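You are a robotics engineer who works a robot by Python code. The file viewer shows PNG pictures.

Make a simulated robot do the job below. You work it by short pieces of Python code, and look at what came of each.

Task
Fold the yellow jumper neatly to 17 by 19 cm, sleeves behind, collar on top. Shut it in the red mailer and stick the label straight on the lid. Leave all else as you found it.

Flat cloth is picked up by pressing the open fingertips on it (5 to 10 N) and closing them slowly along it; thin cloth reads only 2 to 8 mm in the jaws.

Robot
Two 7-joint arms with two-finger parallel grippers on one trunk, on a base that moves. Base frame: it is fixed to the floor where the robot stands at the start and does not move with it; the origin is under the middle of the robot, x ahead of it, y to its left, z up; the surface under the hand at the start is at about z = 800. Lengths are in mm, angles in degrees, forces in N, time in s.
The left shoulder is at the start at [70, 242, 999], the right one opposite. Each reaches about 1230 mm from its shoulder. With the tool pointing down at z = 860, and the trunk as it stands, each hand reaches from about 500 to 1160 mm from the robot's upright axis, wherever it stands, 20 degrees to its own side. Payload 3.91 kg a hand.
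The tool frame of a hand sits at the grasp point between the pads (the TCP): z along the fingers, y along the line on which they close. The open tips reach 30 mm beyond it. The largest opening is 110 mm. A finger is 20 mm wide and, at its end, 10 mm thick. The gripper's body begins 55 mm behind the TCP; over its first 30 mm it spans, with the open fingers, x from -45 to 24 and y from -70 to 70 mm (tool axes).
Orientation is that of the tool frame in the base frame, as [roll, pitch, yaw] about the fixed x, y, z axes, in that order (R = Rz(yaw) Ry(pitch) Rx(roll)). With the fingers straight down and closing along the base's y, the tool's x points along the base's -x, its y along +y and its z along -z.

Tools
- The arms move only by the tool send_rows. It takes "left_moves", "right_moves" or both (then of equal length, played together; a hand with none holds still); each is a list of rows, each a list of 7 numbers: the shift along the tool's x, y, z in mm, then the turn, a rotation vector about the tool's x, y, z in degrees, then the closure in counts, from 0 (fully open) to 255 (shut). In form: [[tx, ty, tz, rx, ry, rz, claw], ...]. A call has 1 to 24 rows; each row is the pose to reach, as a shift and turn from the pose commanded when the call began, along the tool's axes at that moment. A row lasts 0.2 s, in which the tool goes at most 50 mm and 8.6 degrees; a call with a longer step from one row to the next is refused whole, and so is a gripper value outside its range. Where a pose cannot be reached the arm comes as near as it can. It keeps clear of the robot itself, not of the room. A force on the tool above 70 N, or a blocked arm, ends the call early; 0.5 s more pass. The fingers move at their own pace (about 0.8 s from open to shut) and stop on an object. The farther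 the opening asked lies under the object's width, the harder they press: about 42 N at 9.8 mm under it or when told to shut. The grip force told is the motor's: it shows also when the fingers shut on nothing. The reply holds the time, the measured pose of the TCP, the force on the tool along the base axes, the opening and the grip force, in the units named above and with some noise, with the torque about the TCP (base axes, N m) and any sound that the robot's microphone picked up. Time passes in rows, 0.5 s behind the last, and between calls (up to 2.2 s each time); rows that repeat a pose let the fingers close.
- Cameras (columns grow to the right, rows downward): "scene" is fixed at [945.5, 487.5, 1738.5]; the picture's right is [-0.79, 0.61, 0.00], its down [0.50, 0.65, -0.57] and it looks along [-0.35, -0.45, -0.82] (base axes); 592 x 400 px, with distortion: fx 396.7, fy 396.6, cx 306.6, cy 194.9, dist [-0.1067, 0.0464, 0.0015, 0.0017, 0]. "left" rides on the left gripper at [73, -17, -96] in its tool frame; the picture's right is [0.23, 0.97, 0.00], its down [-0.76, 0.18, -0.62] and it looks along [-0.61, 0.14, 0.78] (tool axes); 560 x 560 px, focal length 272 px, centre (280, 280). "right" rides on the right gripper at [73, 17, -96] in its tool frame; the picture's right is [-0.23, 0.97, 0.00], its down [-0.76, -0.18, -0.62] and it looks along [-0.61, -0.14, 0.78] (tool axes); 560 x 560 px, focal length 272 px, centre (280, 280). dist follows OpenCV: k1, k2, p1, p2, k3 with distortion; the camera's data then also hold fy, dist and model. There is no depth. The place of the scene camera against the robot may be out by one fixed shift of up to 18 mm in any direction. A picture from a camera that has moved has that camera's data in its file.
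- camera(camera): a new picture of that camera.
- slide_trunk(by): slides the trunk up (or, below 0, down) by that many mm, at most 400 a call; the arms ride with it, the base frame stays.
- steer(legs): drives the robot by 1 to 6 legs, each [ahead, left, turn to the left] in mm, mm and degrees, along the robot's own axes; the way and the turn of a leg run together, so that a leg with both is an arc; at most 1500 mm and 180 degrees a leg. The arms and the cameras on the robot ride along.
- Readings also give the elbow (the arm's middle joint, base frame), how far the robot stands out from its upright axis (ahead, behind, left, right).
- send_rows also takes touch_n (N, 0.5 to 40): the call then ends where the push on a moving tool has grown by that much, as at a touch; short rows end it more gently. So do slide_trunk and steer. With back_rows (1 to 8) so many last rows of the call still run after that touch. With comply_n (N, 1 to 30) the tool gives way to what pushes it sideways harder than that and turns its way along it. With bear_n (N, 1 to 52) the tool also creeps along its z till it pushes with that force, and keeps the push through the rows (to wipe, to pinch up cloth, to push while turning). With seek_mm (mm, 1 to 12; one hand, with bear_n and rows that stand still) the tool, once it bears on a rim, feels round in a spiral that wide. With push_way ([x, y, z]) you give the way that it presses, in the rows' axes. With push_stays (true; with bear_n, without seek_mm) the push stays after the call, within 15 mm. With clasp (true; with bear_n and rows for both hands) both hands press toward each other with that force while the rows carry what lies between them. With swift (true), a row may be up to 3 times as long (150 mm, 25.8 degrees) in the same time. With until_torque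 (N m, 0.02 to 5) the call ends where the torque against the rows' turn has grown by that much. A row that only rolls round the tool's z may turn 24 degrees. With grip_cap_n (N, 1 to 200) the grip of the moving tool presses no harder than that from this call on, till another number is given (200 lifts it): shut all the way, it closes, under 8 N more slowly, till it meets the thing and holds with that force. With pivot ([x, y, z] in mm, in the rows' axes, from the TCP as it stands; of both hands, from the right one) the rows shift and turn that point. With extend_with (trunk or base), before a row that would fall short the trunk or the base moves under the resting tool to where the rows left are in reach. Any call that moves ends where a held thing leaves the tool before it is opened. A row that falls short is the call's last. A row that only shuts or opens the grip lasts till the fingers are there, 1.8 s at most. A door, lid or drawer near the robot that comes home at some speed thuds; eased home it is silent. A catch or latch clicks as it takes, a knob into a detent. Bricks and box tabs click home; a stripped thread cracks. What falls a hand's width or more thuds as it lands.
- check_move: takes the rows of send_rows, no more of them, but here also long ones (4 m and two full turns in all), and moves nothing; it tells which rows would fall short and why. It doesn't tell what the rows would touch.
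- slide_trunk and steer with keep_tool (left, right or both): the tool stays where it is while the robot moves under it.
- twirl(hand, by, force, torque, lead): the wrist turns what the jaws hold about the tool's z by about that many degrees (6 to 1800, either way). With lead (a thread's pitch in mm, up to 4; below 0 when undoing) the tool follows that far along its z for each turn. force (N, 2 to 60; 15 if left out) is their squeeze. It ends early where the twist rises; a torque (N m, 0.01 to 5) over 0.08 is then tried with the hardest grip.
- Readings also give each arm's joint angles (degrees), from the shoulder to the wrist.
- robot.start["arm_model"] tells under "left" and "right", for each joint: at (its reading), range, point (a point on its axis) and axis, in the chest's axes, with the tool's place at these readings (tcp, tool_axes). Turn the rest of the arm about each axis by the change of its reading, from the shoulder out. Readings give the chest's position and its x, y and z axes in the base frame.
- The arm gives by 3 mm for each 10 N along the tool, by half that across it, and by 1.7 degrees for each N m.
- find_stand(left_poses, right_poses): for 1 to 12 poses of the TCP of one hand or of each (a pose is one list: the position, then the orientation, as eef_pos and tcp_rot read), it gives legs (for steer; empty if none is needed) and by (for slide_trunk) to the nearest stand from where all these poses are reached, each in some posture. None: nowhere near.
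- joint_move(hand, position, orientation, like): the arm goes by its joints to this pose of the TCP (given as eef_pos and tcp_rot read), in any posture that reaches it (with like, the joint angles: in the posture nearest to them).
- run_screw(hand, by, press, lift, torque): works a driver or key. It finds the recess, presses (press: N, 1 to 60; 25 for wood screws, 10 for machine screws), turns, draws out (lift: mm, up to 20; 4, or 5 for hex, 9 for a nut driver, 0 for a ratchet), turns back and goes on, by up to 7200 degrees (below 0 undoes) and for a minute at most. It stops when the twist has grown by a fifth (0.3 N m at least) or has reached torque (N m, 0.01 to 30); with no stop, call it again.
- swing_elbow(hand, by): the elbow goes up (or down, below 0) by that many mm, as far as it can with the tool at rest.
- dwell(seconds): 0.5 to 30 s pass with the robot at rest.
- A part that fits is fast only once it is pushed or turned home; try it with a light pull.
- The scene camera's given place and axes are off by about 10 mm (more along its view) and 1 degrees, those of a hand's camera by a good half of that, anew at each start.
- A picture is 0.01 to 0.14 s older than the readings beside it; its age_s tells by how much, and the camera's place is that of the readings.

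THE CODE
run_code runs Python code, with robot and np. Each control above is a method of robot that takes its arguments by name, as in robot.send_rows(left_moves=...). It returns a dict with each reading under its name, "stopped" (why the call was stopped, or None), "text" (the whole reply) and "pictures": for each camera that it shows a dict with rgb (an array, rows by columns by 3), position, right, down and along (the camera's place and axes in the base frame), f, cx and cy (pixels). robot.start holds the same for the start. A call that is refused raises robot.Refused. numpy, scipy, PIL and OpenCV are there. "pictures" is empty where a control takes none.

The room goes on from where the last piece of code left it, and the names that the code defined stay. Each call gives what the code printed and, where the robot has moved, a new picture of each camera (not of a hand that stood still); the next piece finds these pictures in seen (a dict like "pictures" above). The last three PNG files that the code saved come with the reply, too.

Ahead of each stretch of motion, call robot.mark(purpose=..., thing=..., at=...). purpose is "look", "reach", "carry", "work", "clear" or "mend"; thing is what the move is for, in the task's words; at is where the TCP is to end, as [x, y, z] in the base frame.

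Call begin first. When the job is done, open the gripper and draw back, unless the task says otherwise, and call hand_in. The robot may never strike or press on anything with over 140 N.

Request:
begin()

```text
The code runs in /workdir/runs/start0.
t: 0.0
left_eef_pos: [694.5, 491.2, 989.1]
left_tcp_rot: [-180.0, -0.1, 180.0]
left_contact_force: [0.0, 0.0, 0.0]
left_torque: [0.0, 0.0, 0.0]
left_finger_gap: 110.0
left_gripper_force: 0.0
left_joint angles: [121.2, 70.3, -107.4, 105.7, 102.8, -98.6, 34.8]
left_elbow: [260.0, 740.0, 1101.0]
right_eef_pos: [639.5, -45.5, 963.3]
right_tcp_rot: [-179.9, -0.1, 180.0]
right_contact_force: [0.0, 0.0, 0.0]
right_torque: [0.0, 0.0, 0.0]
right_finger_gap: 110.0
right_gripper_force: 0.1
right_joint angles: [100.4, 36.0, -83.4, 116.2, -77.2, 97.4, -98.6]
right_elbow: [521.0, -531.0, 1086.0]
trunk travel left (down, up): [-444.0, 496.0]
robot x, y, heading: [-2.7, 1.0, -0.1]
stands out: [750.0, 270.0, 830.0, 610.0]
chest position: [8.7, 2.5, 998.0]
chest axes: [[1.0, -0.0001, -0.0087], [0.0001, 1.0, -0.0025], [0.0087, 0.0025, 1.0]]
at 0 s; pictures: scene, right, left
```

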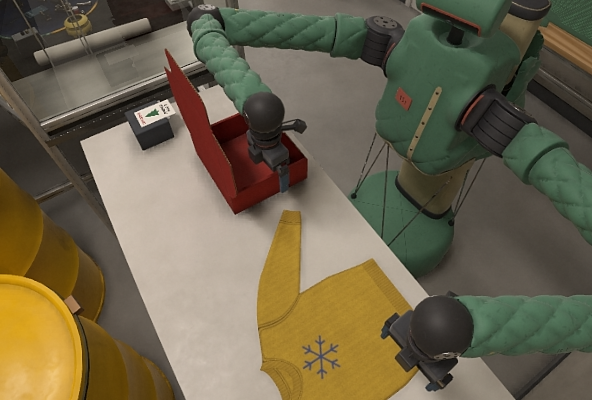

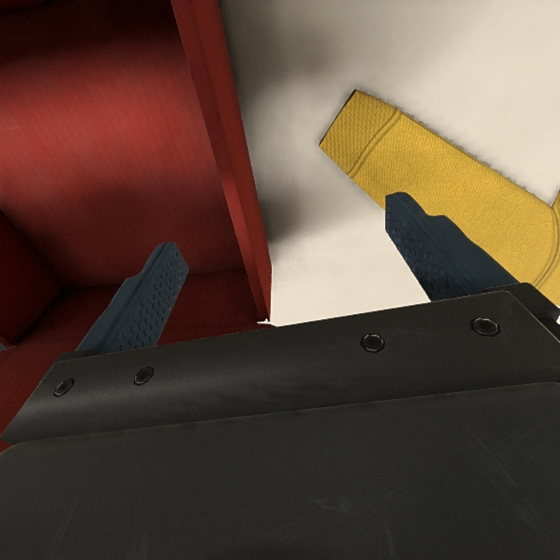

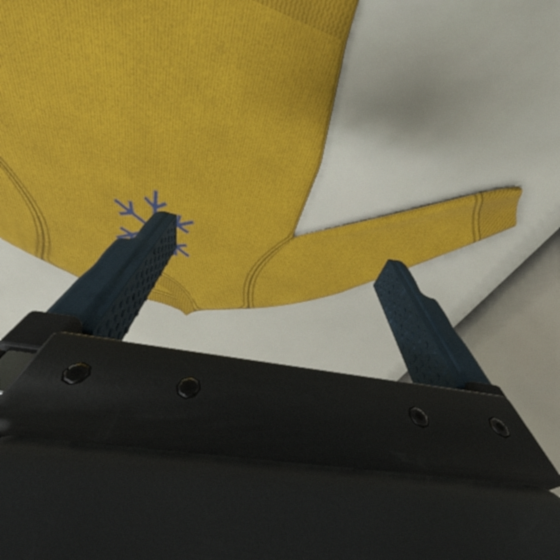

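```python
import numpy as np, cv2
from PIL import Image
S=robot.start
print(S.keys())
for k,p in S['pictures'].items():
    print(k,{a:(b if a!='rgb' else b.shape) for a,b in p.items()})
print(S['arm_model'])
print(S['text'])
im=Image.fromarray(S['pictures']['scene']['rgb'])
im.resize((1776,1200),Image.LANCZOS).save('scene3.png')
im.crop((110,30,330,230)).resize((1320,1200),Image.LANCZOS).save('box.png')
```

```text
dict_keys(['stopped', 'text', 't', 'left_eef_pos', 'left_tcp_rot', 'left_contact_force', 'left_torque', 'left_finger_gap', 'left_gripper_force', 'left_joint angles', 'left_elbow', 'right_eef_pos', 'right_tcp_rot', 'right_contact_force', 'right_torque', 'right_finger_gap', 'right_gripper_force', 'right_joint angles', 'right_elbow', 'trunk travel left (down, up)', 'robot x, y, heading', 'stands out', 'chest position', 'chest axes', 'pictures', 'arm_model'])
scene {'position': array([ 945.5,  487.5, 1738.5]), 'right': array([-0.7933,  0.6089,  0.    ]), 'down': array([ 0.5014,  0.6532, -0.5674]), 'along': array([-0.3455, -0.4501, -0.8234]), 'f': 396.7, 'cx': 306.6, 'cy': 194.9, 'fy': 396.6, 'dist': array([-0.1067,  0.0464,  0.0015,  0.0017,  0.    ]), 'model': 'radial', 'age_s': 0.131, 'rgb': (400, 592, 3)}
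right {'position': array([ 567.8,  -28.7, 1058.6]), 'right': array([ 2.272e-01,  9.739e-01, -5.000e-04]), 'down': array([ 0.7628, -0.1776,  0.6218]), 'along': array([ 0.6054, -0.1417, -0.7832]), 'f': 271.5, 'cx': 280.0, 'cy': 280.0, 'age_s': 0.031, 'rgb': (560, 560, 3)}
left {'position': array([ 622.2,  475.2, 1084.3]), 'right': array([-0.2269,  0.9739,  0.002 ]), 'down': array([0.7624, 0.1763, 0.6226]), 'along': array([ 0.606 ,  0.1428, -0.7825]), 'f': 271.5, 'cx': 280.0, 'cy': 280.0, 'age_s': 0.017, 'rgb': (560, 560, 3)}
{'left': {'at': [121.25, 70.3, -107.39, 105.71, 102.81, -98.65, 34.8], 'range': [[-66.0, 170.0], [-23.0, 147.0], [-147.0, 147.0], [2.0, 144.0], [-164.0, 164.0], [-115.0, 115.0], [-172.0, 172.0]], 'point': [[61.3, 153.3, 1.7], [61.3, 240.0, 1.9], [107.8, 392.7, 31.0], [250.5, 736.9, 107.2], [399.3, 677.1, 141.5], [674.0, 485.3, 196.1], [674.9, 485.6, 141.1]], 'axis': [[0.0, -1.0, -0.0025], [-0.5262, -0.0022, 0.8504], [-0.2866, -0.941, -0.1797], [0.2628, 0.1032, -0.9593], [-0.8093, 0.565, -0.161], [-0.5706, -0.8211, -0.0135], [-0.0165, -0.005, 0.9999]], 'slides': [False, False, False, False, False, False, False], 'tcp': [677.1, 486.2, 6.2], 'tool_axes': [[-0.9999, 0.0, -0.0165], [-0.0001, 1.0, 0.005], [0.0165, 0.005, -0.9999]]}, 'right': {'at': [100.36, 36.05, -83.44, 116.16, -77.21, 97.43, -98.6], 'range': [[-66.0, 170.0], [-23.0, 147.0], [-147.0, 147.0], [2.0, 144.0], [-164.0, 164.0], [-115.0, 115.0], [-172.0, 172.0]], 'point': [[61.3, -158.4, 0.9], [61.3, -245.0, 0.7], [190.1, -340.6, 25.1], [511.2, -533.7, 90.6], [570.0, -383.6, 120.8], [619.5, -50.9, 166.6], [620.4, -50.7, 111.6]], 'axis': [[0.0, -1.0, -0.0025], [0.1885, 0.0025, -0.9821], [0.7941, -0.5888, 0.1509], [-0.2533, -0.0948, 0.9627], [0.1458, 0.9801, 0.1349], [-0.9887, 0.1492, -0.0154], [0.016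, 0.0032, -0.9999]], 'slides': [False, False, False, False, False, False, False], 'tcp': [622.6, -50.3, -23.4], 'tool_axes': [[-0.9999, -0.0002, -0.016], [-0.0003, 1.0, 0.0032], [0.016, 0.0032, -0.9999]]}}
t: 0.0
left_eef_pos: [694.5, 491.2, 989.1]
left_tcp_rot: [-180.0, -0.1, 180.0]
left_contact_force: [0.0, 0.0, 0.0]
left_torque: [0.0, 0.0, 0.0]
left_finger_gap: 110.0
left_gripper_force: 0.0
left_joint angles: [121.2, 70.3, -107.4, 105.7, 102.8, -98.6, 34.8]
left_elbow: [260.0, 740.0, 1101.0]
right_eef_pos: [639.5, -45.5, 963.3]
right_tcp_rot: [-179.9, -0.1, 180.0]
right_contact_force: [0.0, 0.0, 0.0]
right_torque: [0.0, 0.0, 0.0]
right_finger_gap: 110.0
right_gripper_force: 0.1
right_joint angles: [100.4, 36.0, -83.4, 116.2, -77.2, 97.4, -98.6]
right_elbow: [521.0, -531.0, 1086.0]
trunk travel left (down, up): [-444.0, 496.0]
robot x, y, heading: [-2.7, 1.0, -0.1]
stands out: [750.0, 270.0, 830.0, 610.0]
chest position: [8.7, 2.5, 998.0]
chest axes: [[1.0, -0.0001, -0.0087], [0.0001, 1.0, -0.0025], [0.0087, 0.0025, 1.0]]
at 0 s; pictures: scene3.png, box.png
```

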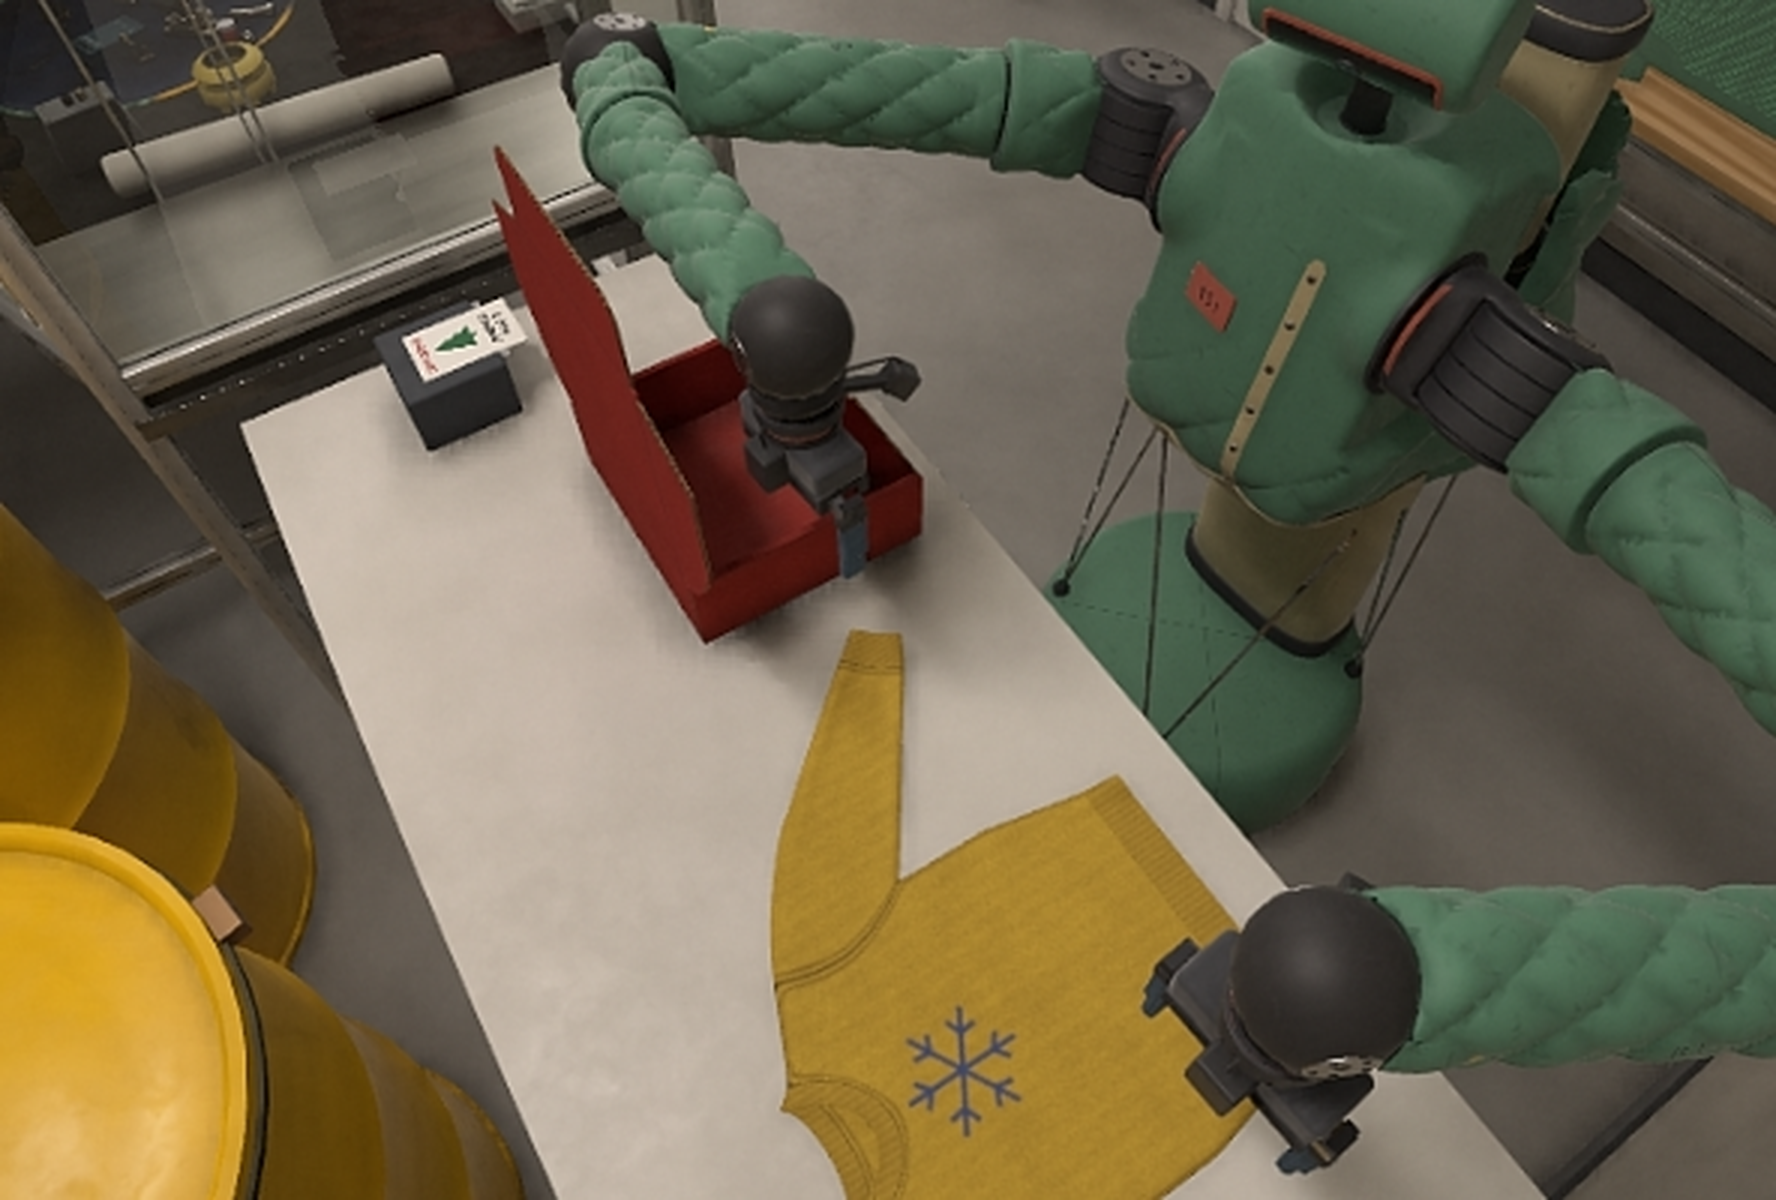

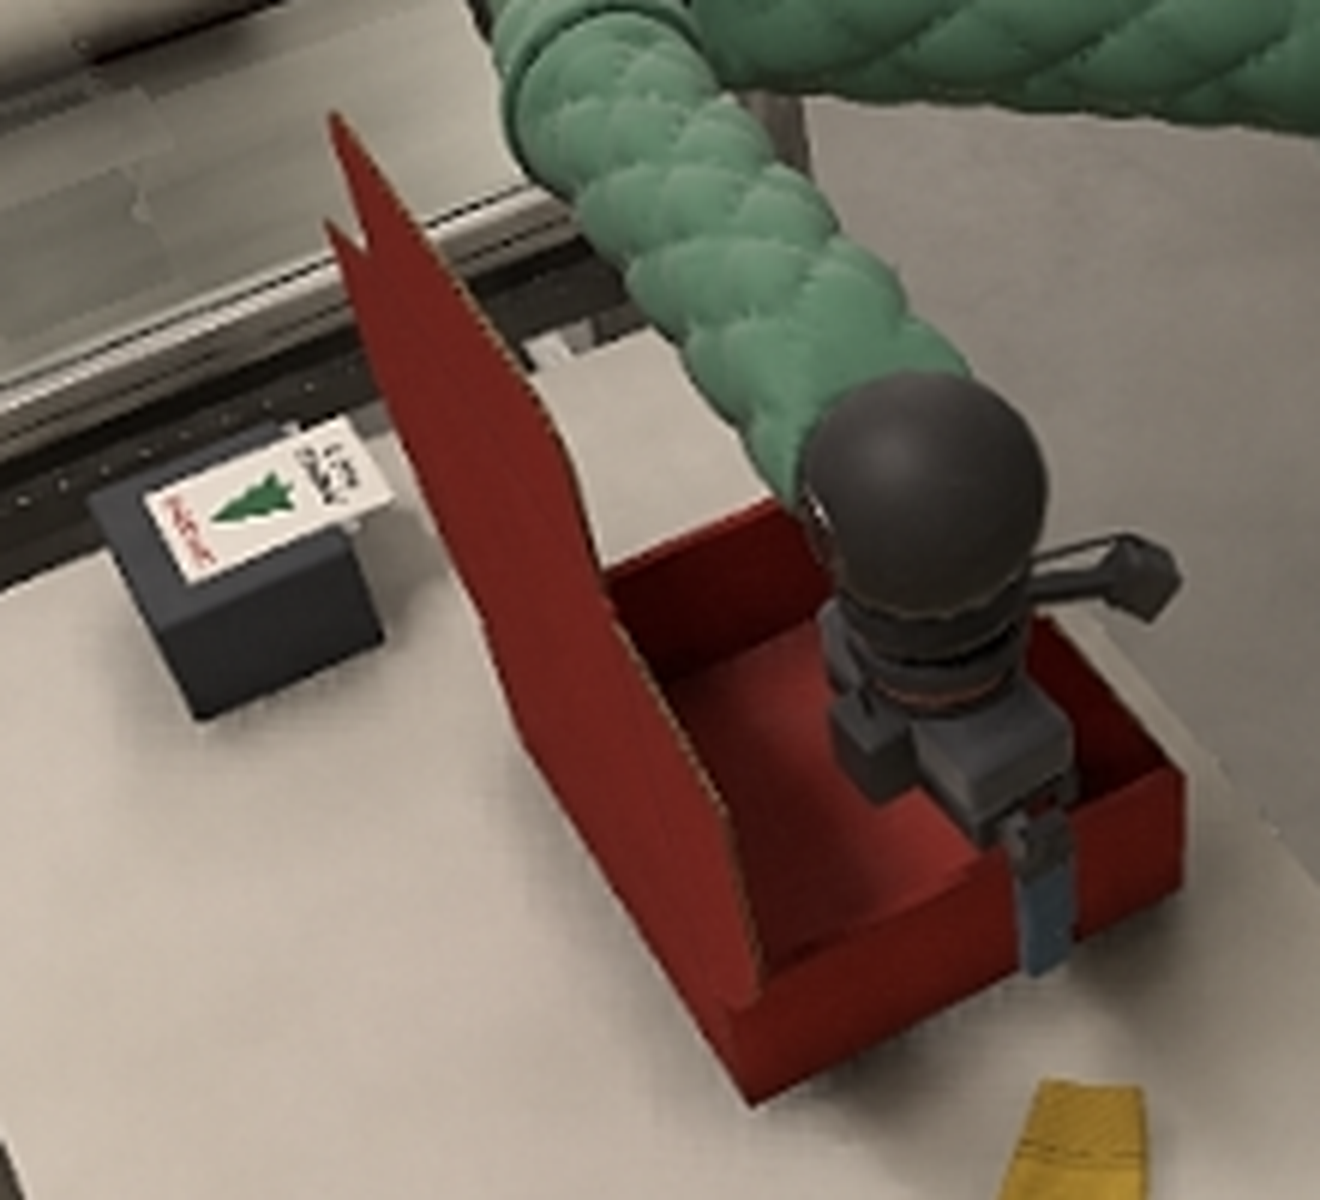

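```python
from scipy.spatial.transform import Rotation as Rot
from PIL import ImageDraw
def camR(p):
    R=np.array([p['right'],p['down'],p['along']],float)
    u,s,vt=np.linalg.svd(R); return u@vt
def proj(p,X):
    X=np.atleast_2d(np.array(X,float)); R=camR(p)
    c=(X-p['position'])@R.T
    x=c[:,0]/c[:,2]; y=c[:,1]/c[:,2]
    if 'dist' in p:
        k1,k2,p1,p2,k3=p['dist']; r2=x*x+y*y
        f=1+k1*r2+k2*r2*r2+k3*r2**3
        x,y=x*f+2*p1*x*y+p2*(r2+2*x*x), y*f+p1*(r2+2*y*y)+2*p2*x*y
    uv=np.stack([p['f']*x+p['cx'],p.get('fy',p['f'])*y+p['cy']],1)
    uv[c[:,2]<=1]=-1e4
    return uv
def ray(p,u,v):
    K=np.array([[p['f'],0,p['cx']],[0,p.get('fy',p['f']),p['cy']],[0,0,1]])
    d=np.array(p['dist']) if 'dist' in p else np.zeros(5)
    xy=cv2.undistortPoints(np.array([[[u,v]]],float),K,d)[0,0]
    r=camR(p).T@np.array([xy[0],xy[1],1]); return r/np.linalg.norm(r)
def hit(p,u,v,z=800):
    r=ray(p,u,v); t=(z-p['position'][2])/r[2]; return p['position']+t*r
def tri(obs):
    A=np.zeros((3,3));b=np.zeros(3)
    for p,u,v in obs:
        r=ray(p,u,v);M=np.eye(3)-np.outer(r,r);A+=M;b+=M@p['position']
    X=np.linalg.solve(A,b)
    return X,[np.round(proj(p,X)[0]-[u,v],1) for p,u,v in obs]
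def ortho(p,x0,x1,y0,y1,z=800,s=1.0,grid=50,name=None):
    # picture up = +x, picture left = +y
    H=int((x1-x0)*s);W=int((y1-y0)*s)
    xs=x1-(np.arange(H)+.5)/s; ys=y1-(np.arange(W)+.5)/s
    X,Y=np.meshgrid(xs,ys,indexing='ij')
    uv=proj(p,np.stack([X.ravel(),Y.ravel(),np.full(X.size,z)],1)).astype(np.float32)
    o=cv2.remap(p['rgb'],uv[:,0].reshape(H,W),uv[:,1].reshape(H,W),cv2.INTER_CUBIC)
    im=Image.fromarray(o)
    if grid:
        d=ImageDraw.Draw(im,'RGBA')
        for x in np.arange(np.ceil(x0/grid)*grid,x1+1,grid):
            d.line([(0,(x1-x)*s),(W,(x1-x)*s)],fill=(0,255,255,70)); d.text((2,(x1-x)*s),str(int(x)),fill=(0,0,255,255))
        for y in np.arange(np.ceil(y0/grid)*grid,y1+1,grid):
            d.line([((y1-y)*s,0),((y1-y)*s,H)],fill=(0,255,255,70)); d.text(((y1-y)*s+2,2),str(int(y)),fill=(0,0,255,255))
    if name: im.save(name)
    return im
P0=S['pictures']
ortho(P0['scene'],350,1150,-650,950,s=1.0,name='o_scene.png')
ortho(P0['left'],350,1150,-100,1000,s=1.2,name='o_left.png')
ortho(P0['right'],350,1150,-500,500,s=1.2,name='o_right.png')
```

```text
at 0 s; pictures: o_scene.png, o_left.png, o_right.png
```

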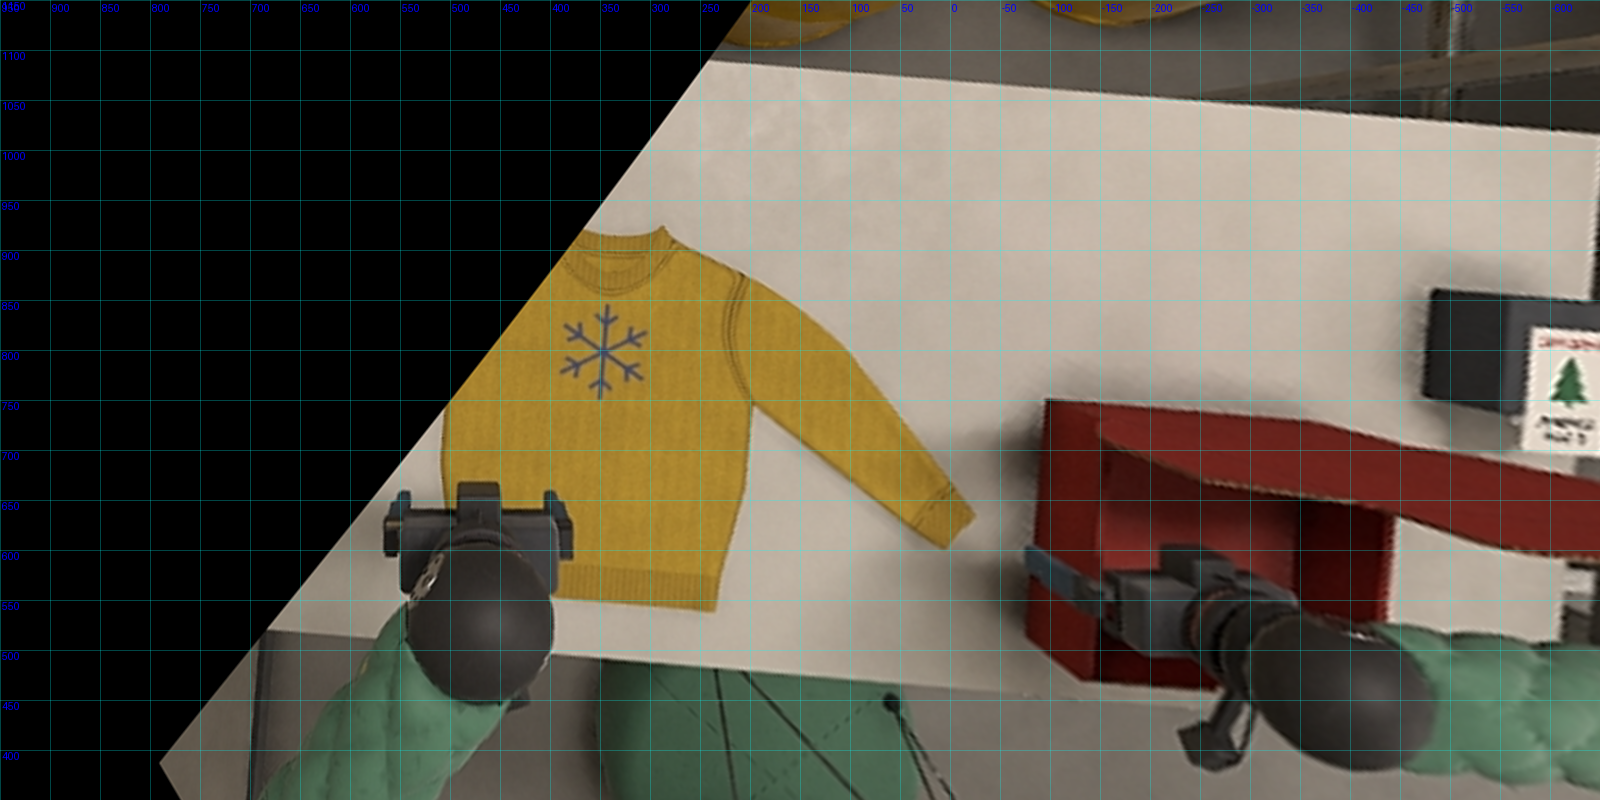

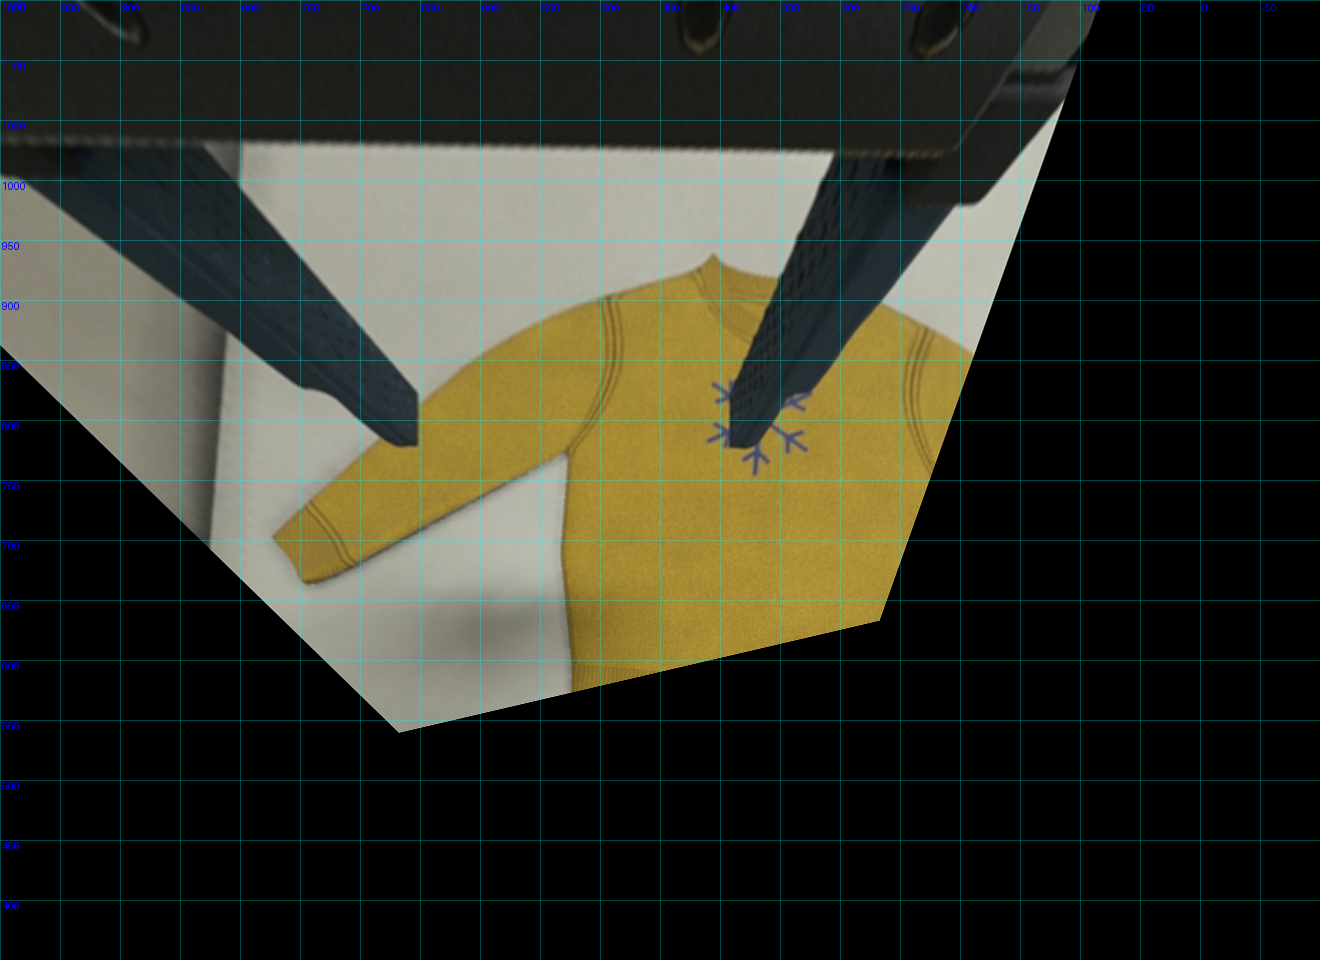

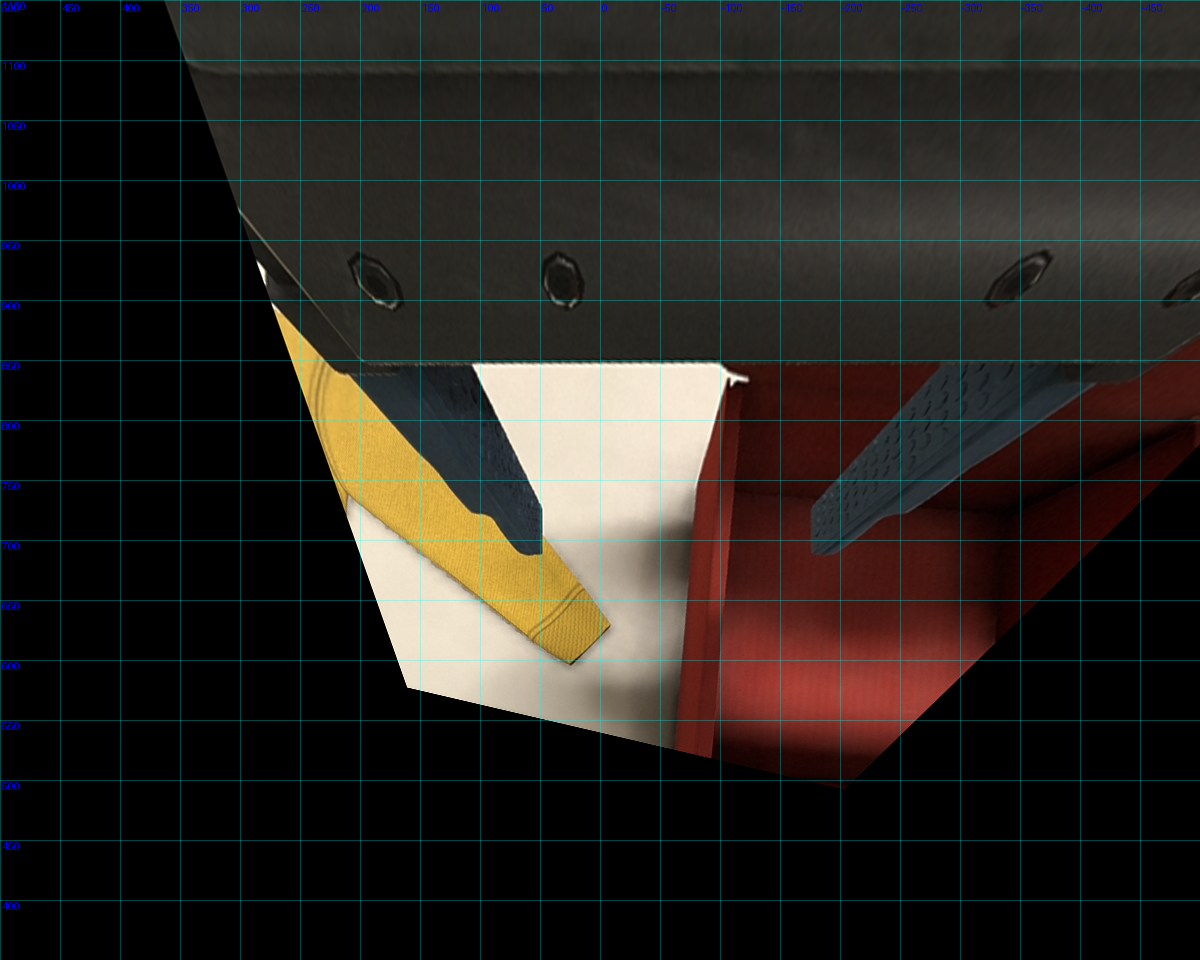

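```python
def crop(p,box,s,name,grid=0):
    im=Image.fromarray(p['rgb']).crop(box); im=im.resize((int(im.width*s),int(im.height*s)),Image.BICUBIC)
    if grid:
        d=ImageDraw.Draw(im,'RGBA')
        for u in range(int(np.ceil(box[0]/grid)*grid),box[2],grid):
            d.line([((u+.5-box[0])*s,0),((u+.5-box[0])*s,im.height)],fill=(0,255,255,60)); d.text(((u+.5-box[0])*s+2,2),str(u),fill=(0,255,255,255))
        for v in range(int(np.ceil(box[1]/grid)*grid),box[3],grid):
            d.line([(0,(v+.5-box[1])*s),(im.width,(v+.5-box[1])*s)],fill=(0,255,255,60)); d.text((2,(v+.5-box[1])*s+2),str(v),fill=(0,255,255,255))
    if name: im.save(name)
    return im
def avgpic(cam,n=8):
    ps=[robot.camera(camera=cam)['pictures'][cam] for i in range(n)]
    p=dict(ps[-1]); p['rgb']=np.clip(np.mean([q['rgb'].astype(float) for q in ps],0)+.5,0,255).astype(np.uint8); return p
def gam(p,g=0.6):
    q=dict(p); q['rgb']=(255*(p['rgb']/255.)**g).astype(np.uint8); return q
sc0=avgpic('scene')
crop(gam(sc0),(150,40,320,225),7,'a.png',grid=10)
crop(P0['right'],(230,60,560,340),4,'b.png')
crop(sc0,(240,250,430,400),7,'c.png',grid=10)
```

```text
at 0 s; pictures: a.png, b.png, c.png
```

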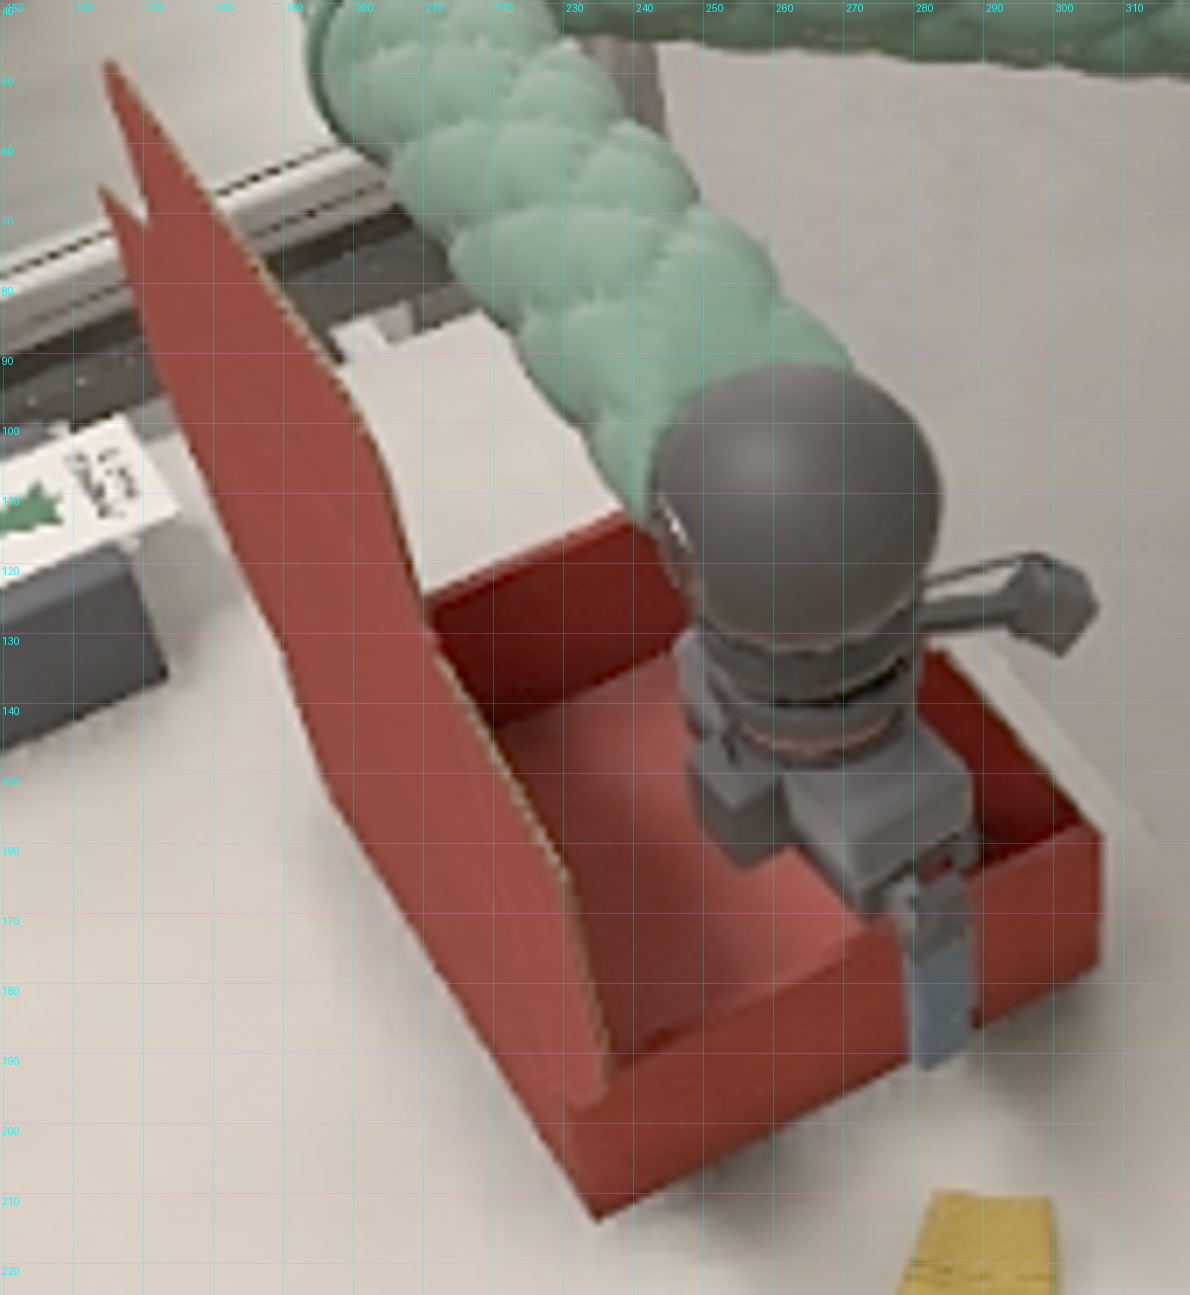

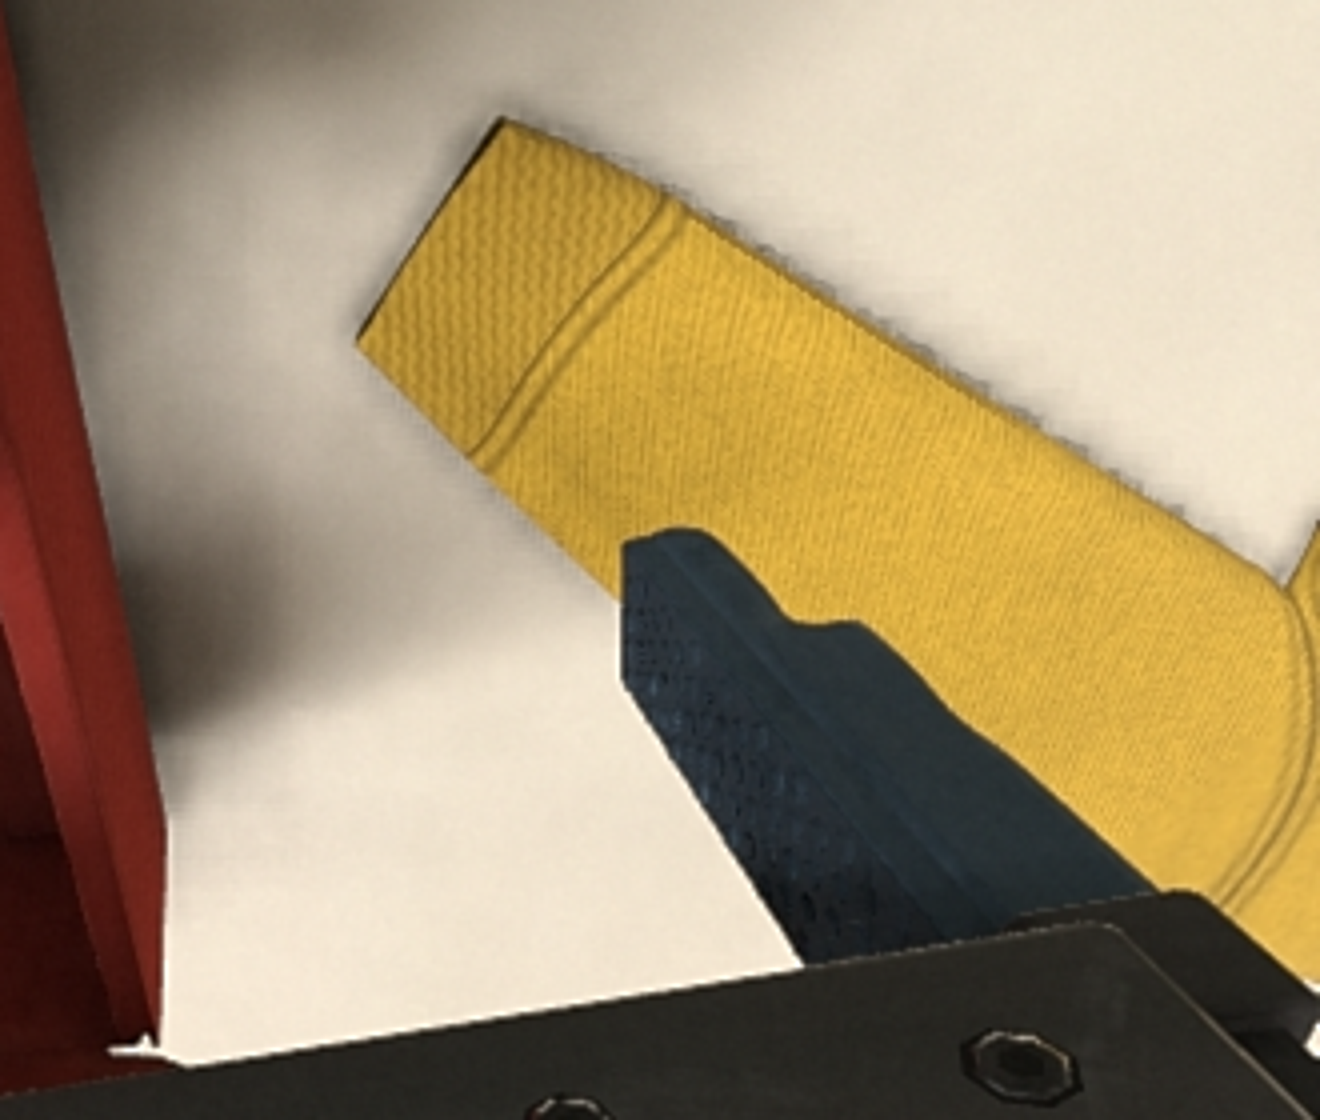

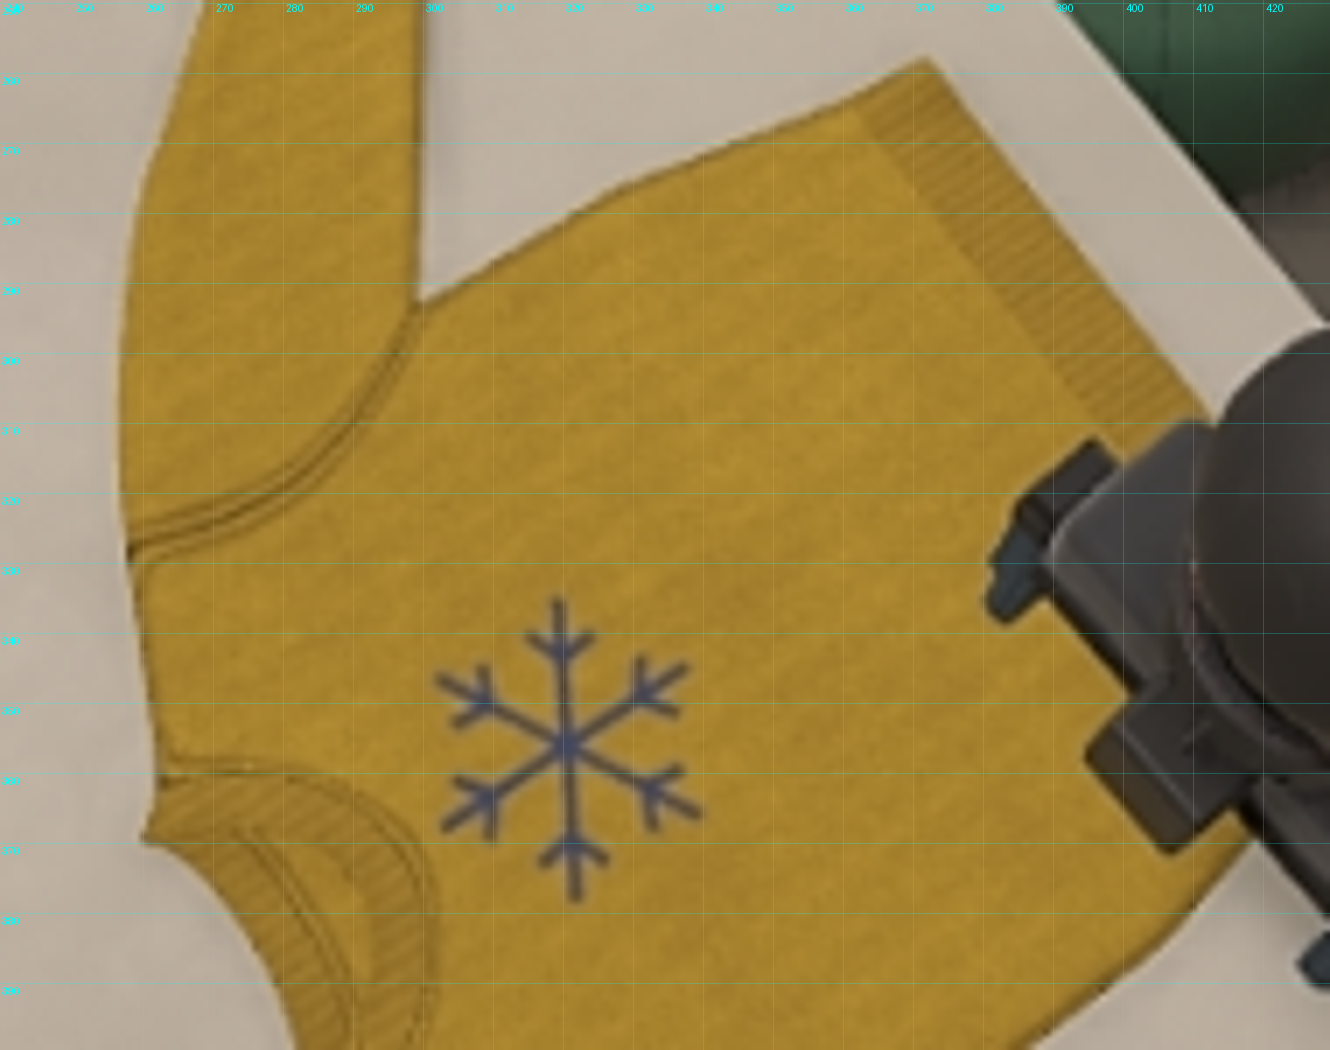

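```python
L0=avgpic('left',6); R0=avgpic('right',6)
crop(L0,(0,130,320,340),5,'a.png',grid=10)
crop(L0,(280,130,560,340),5,'b.png',grid=10)
crop(R0,(230,60,560,340),4,'c.png',grid=10)
```

```text
at 0 s; pictures: a.png, b.png, c.png
```

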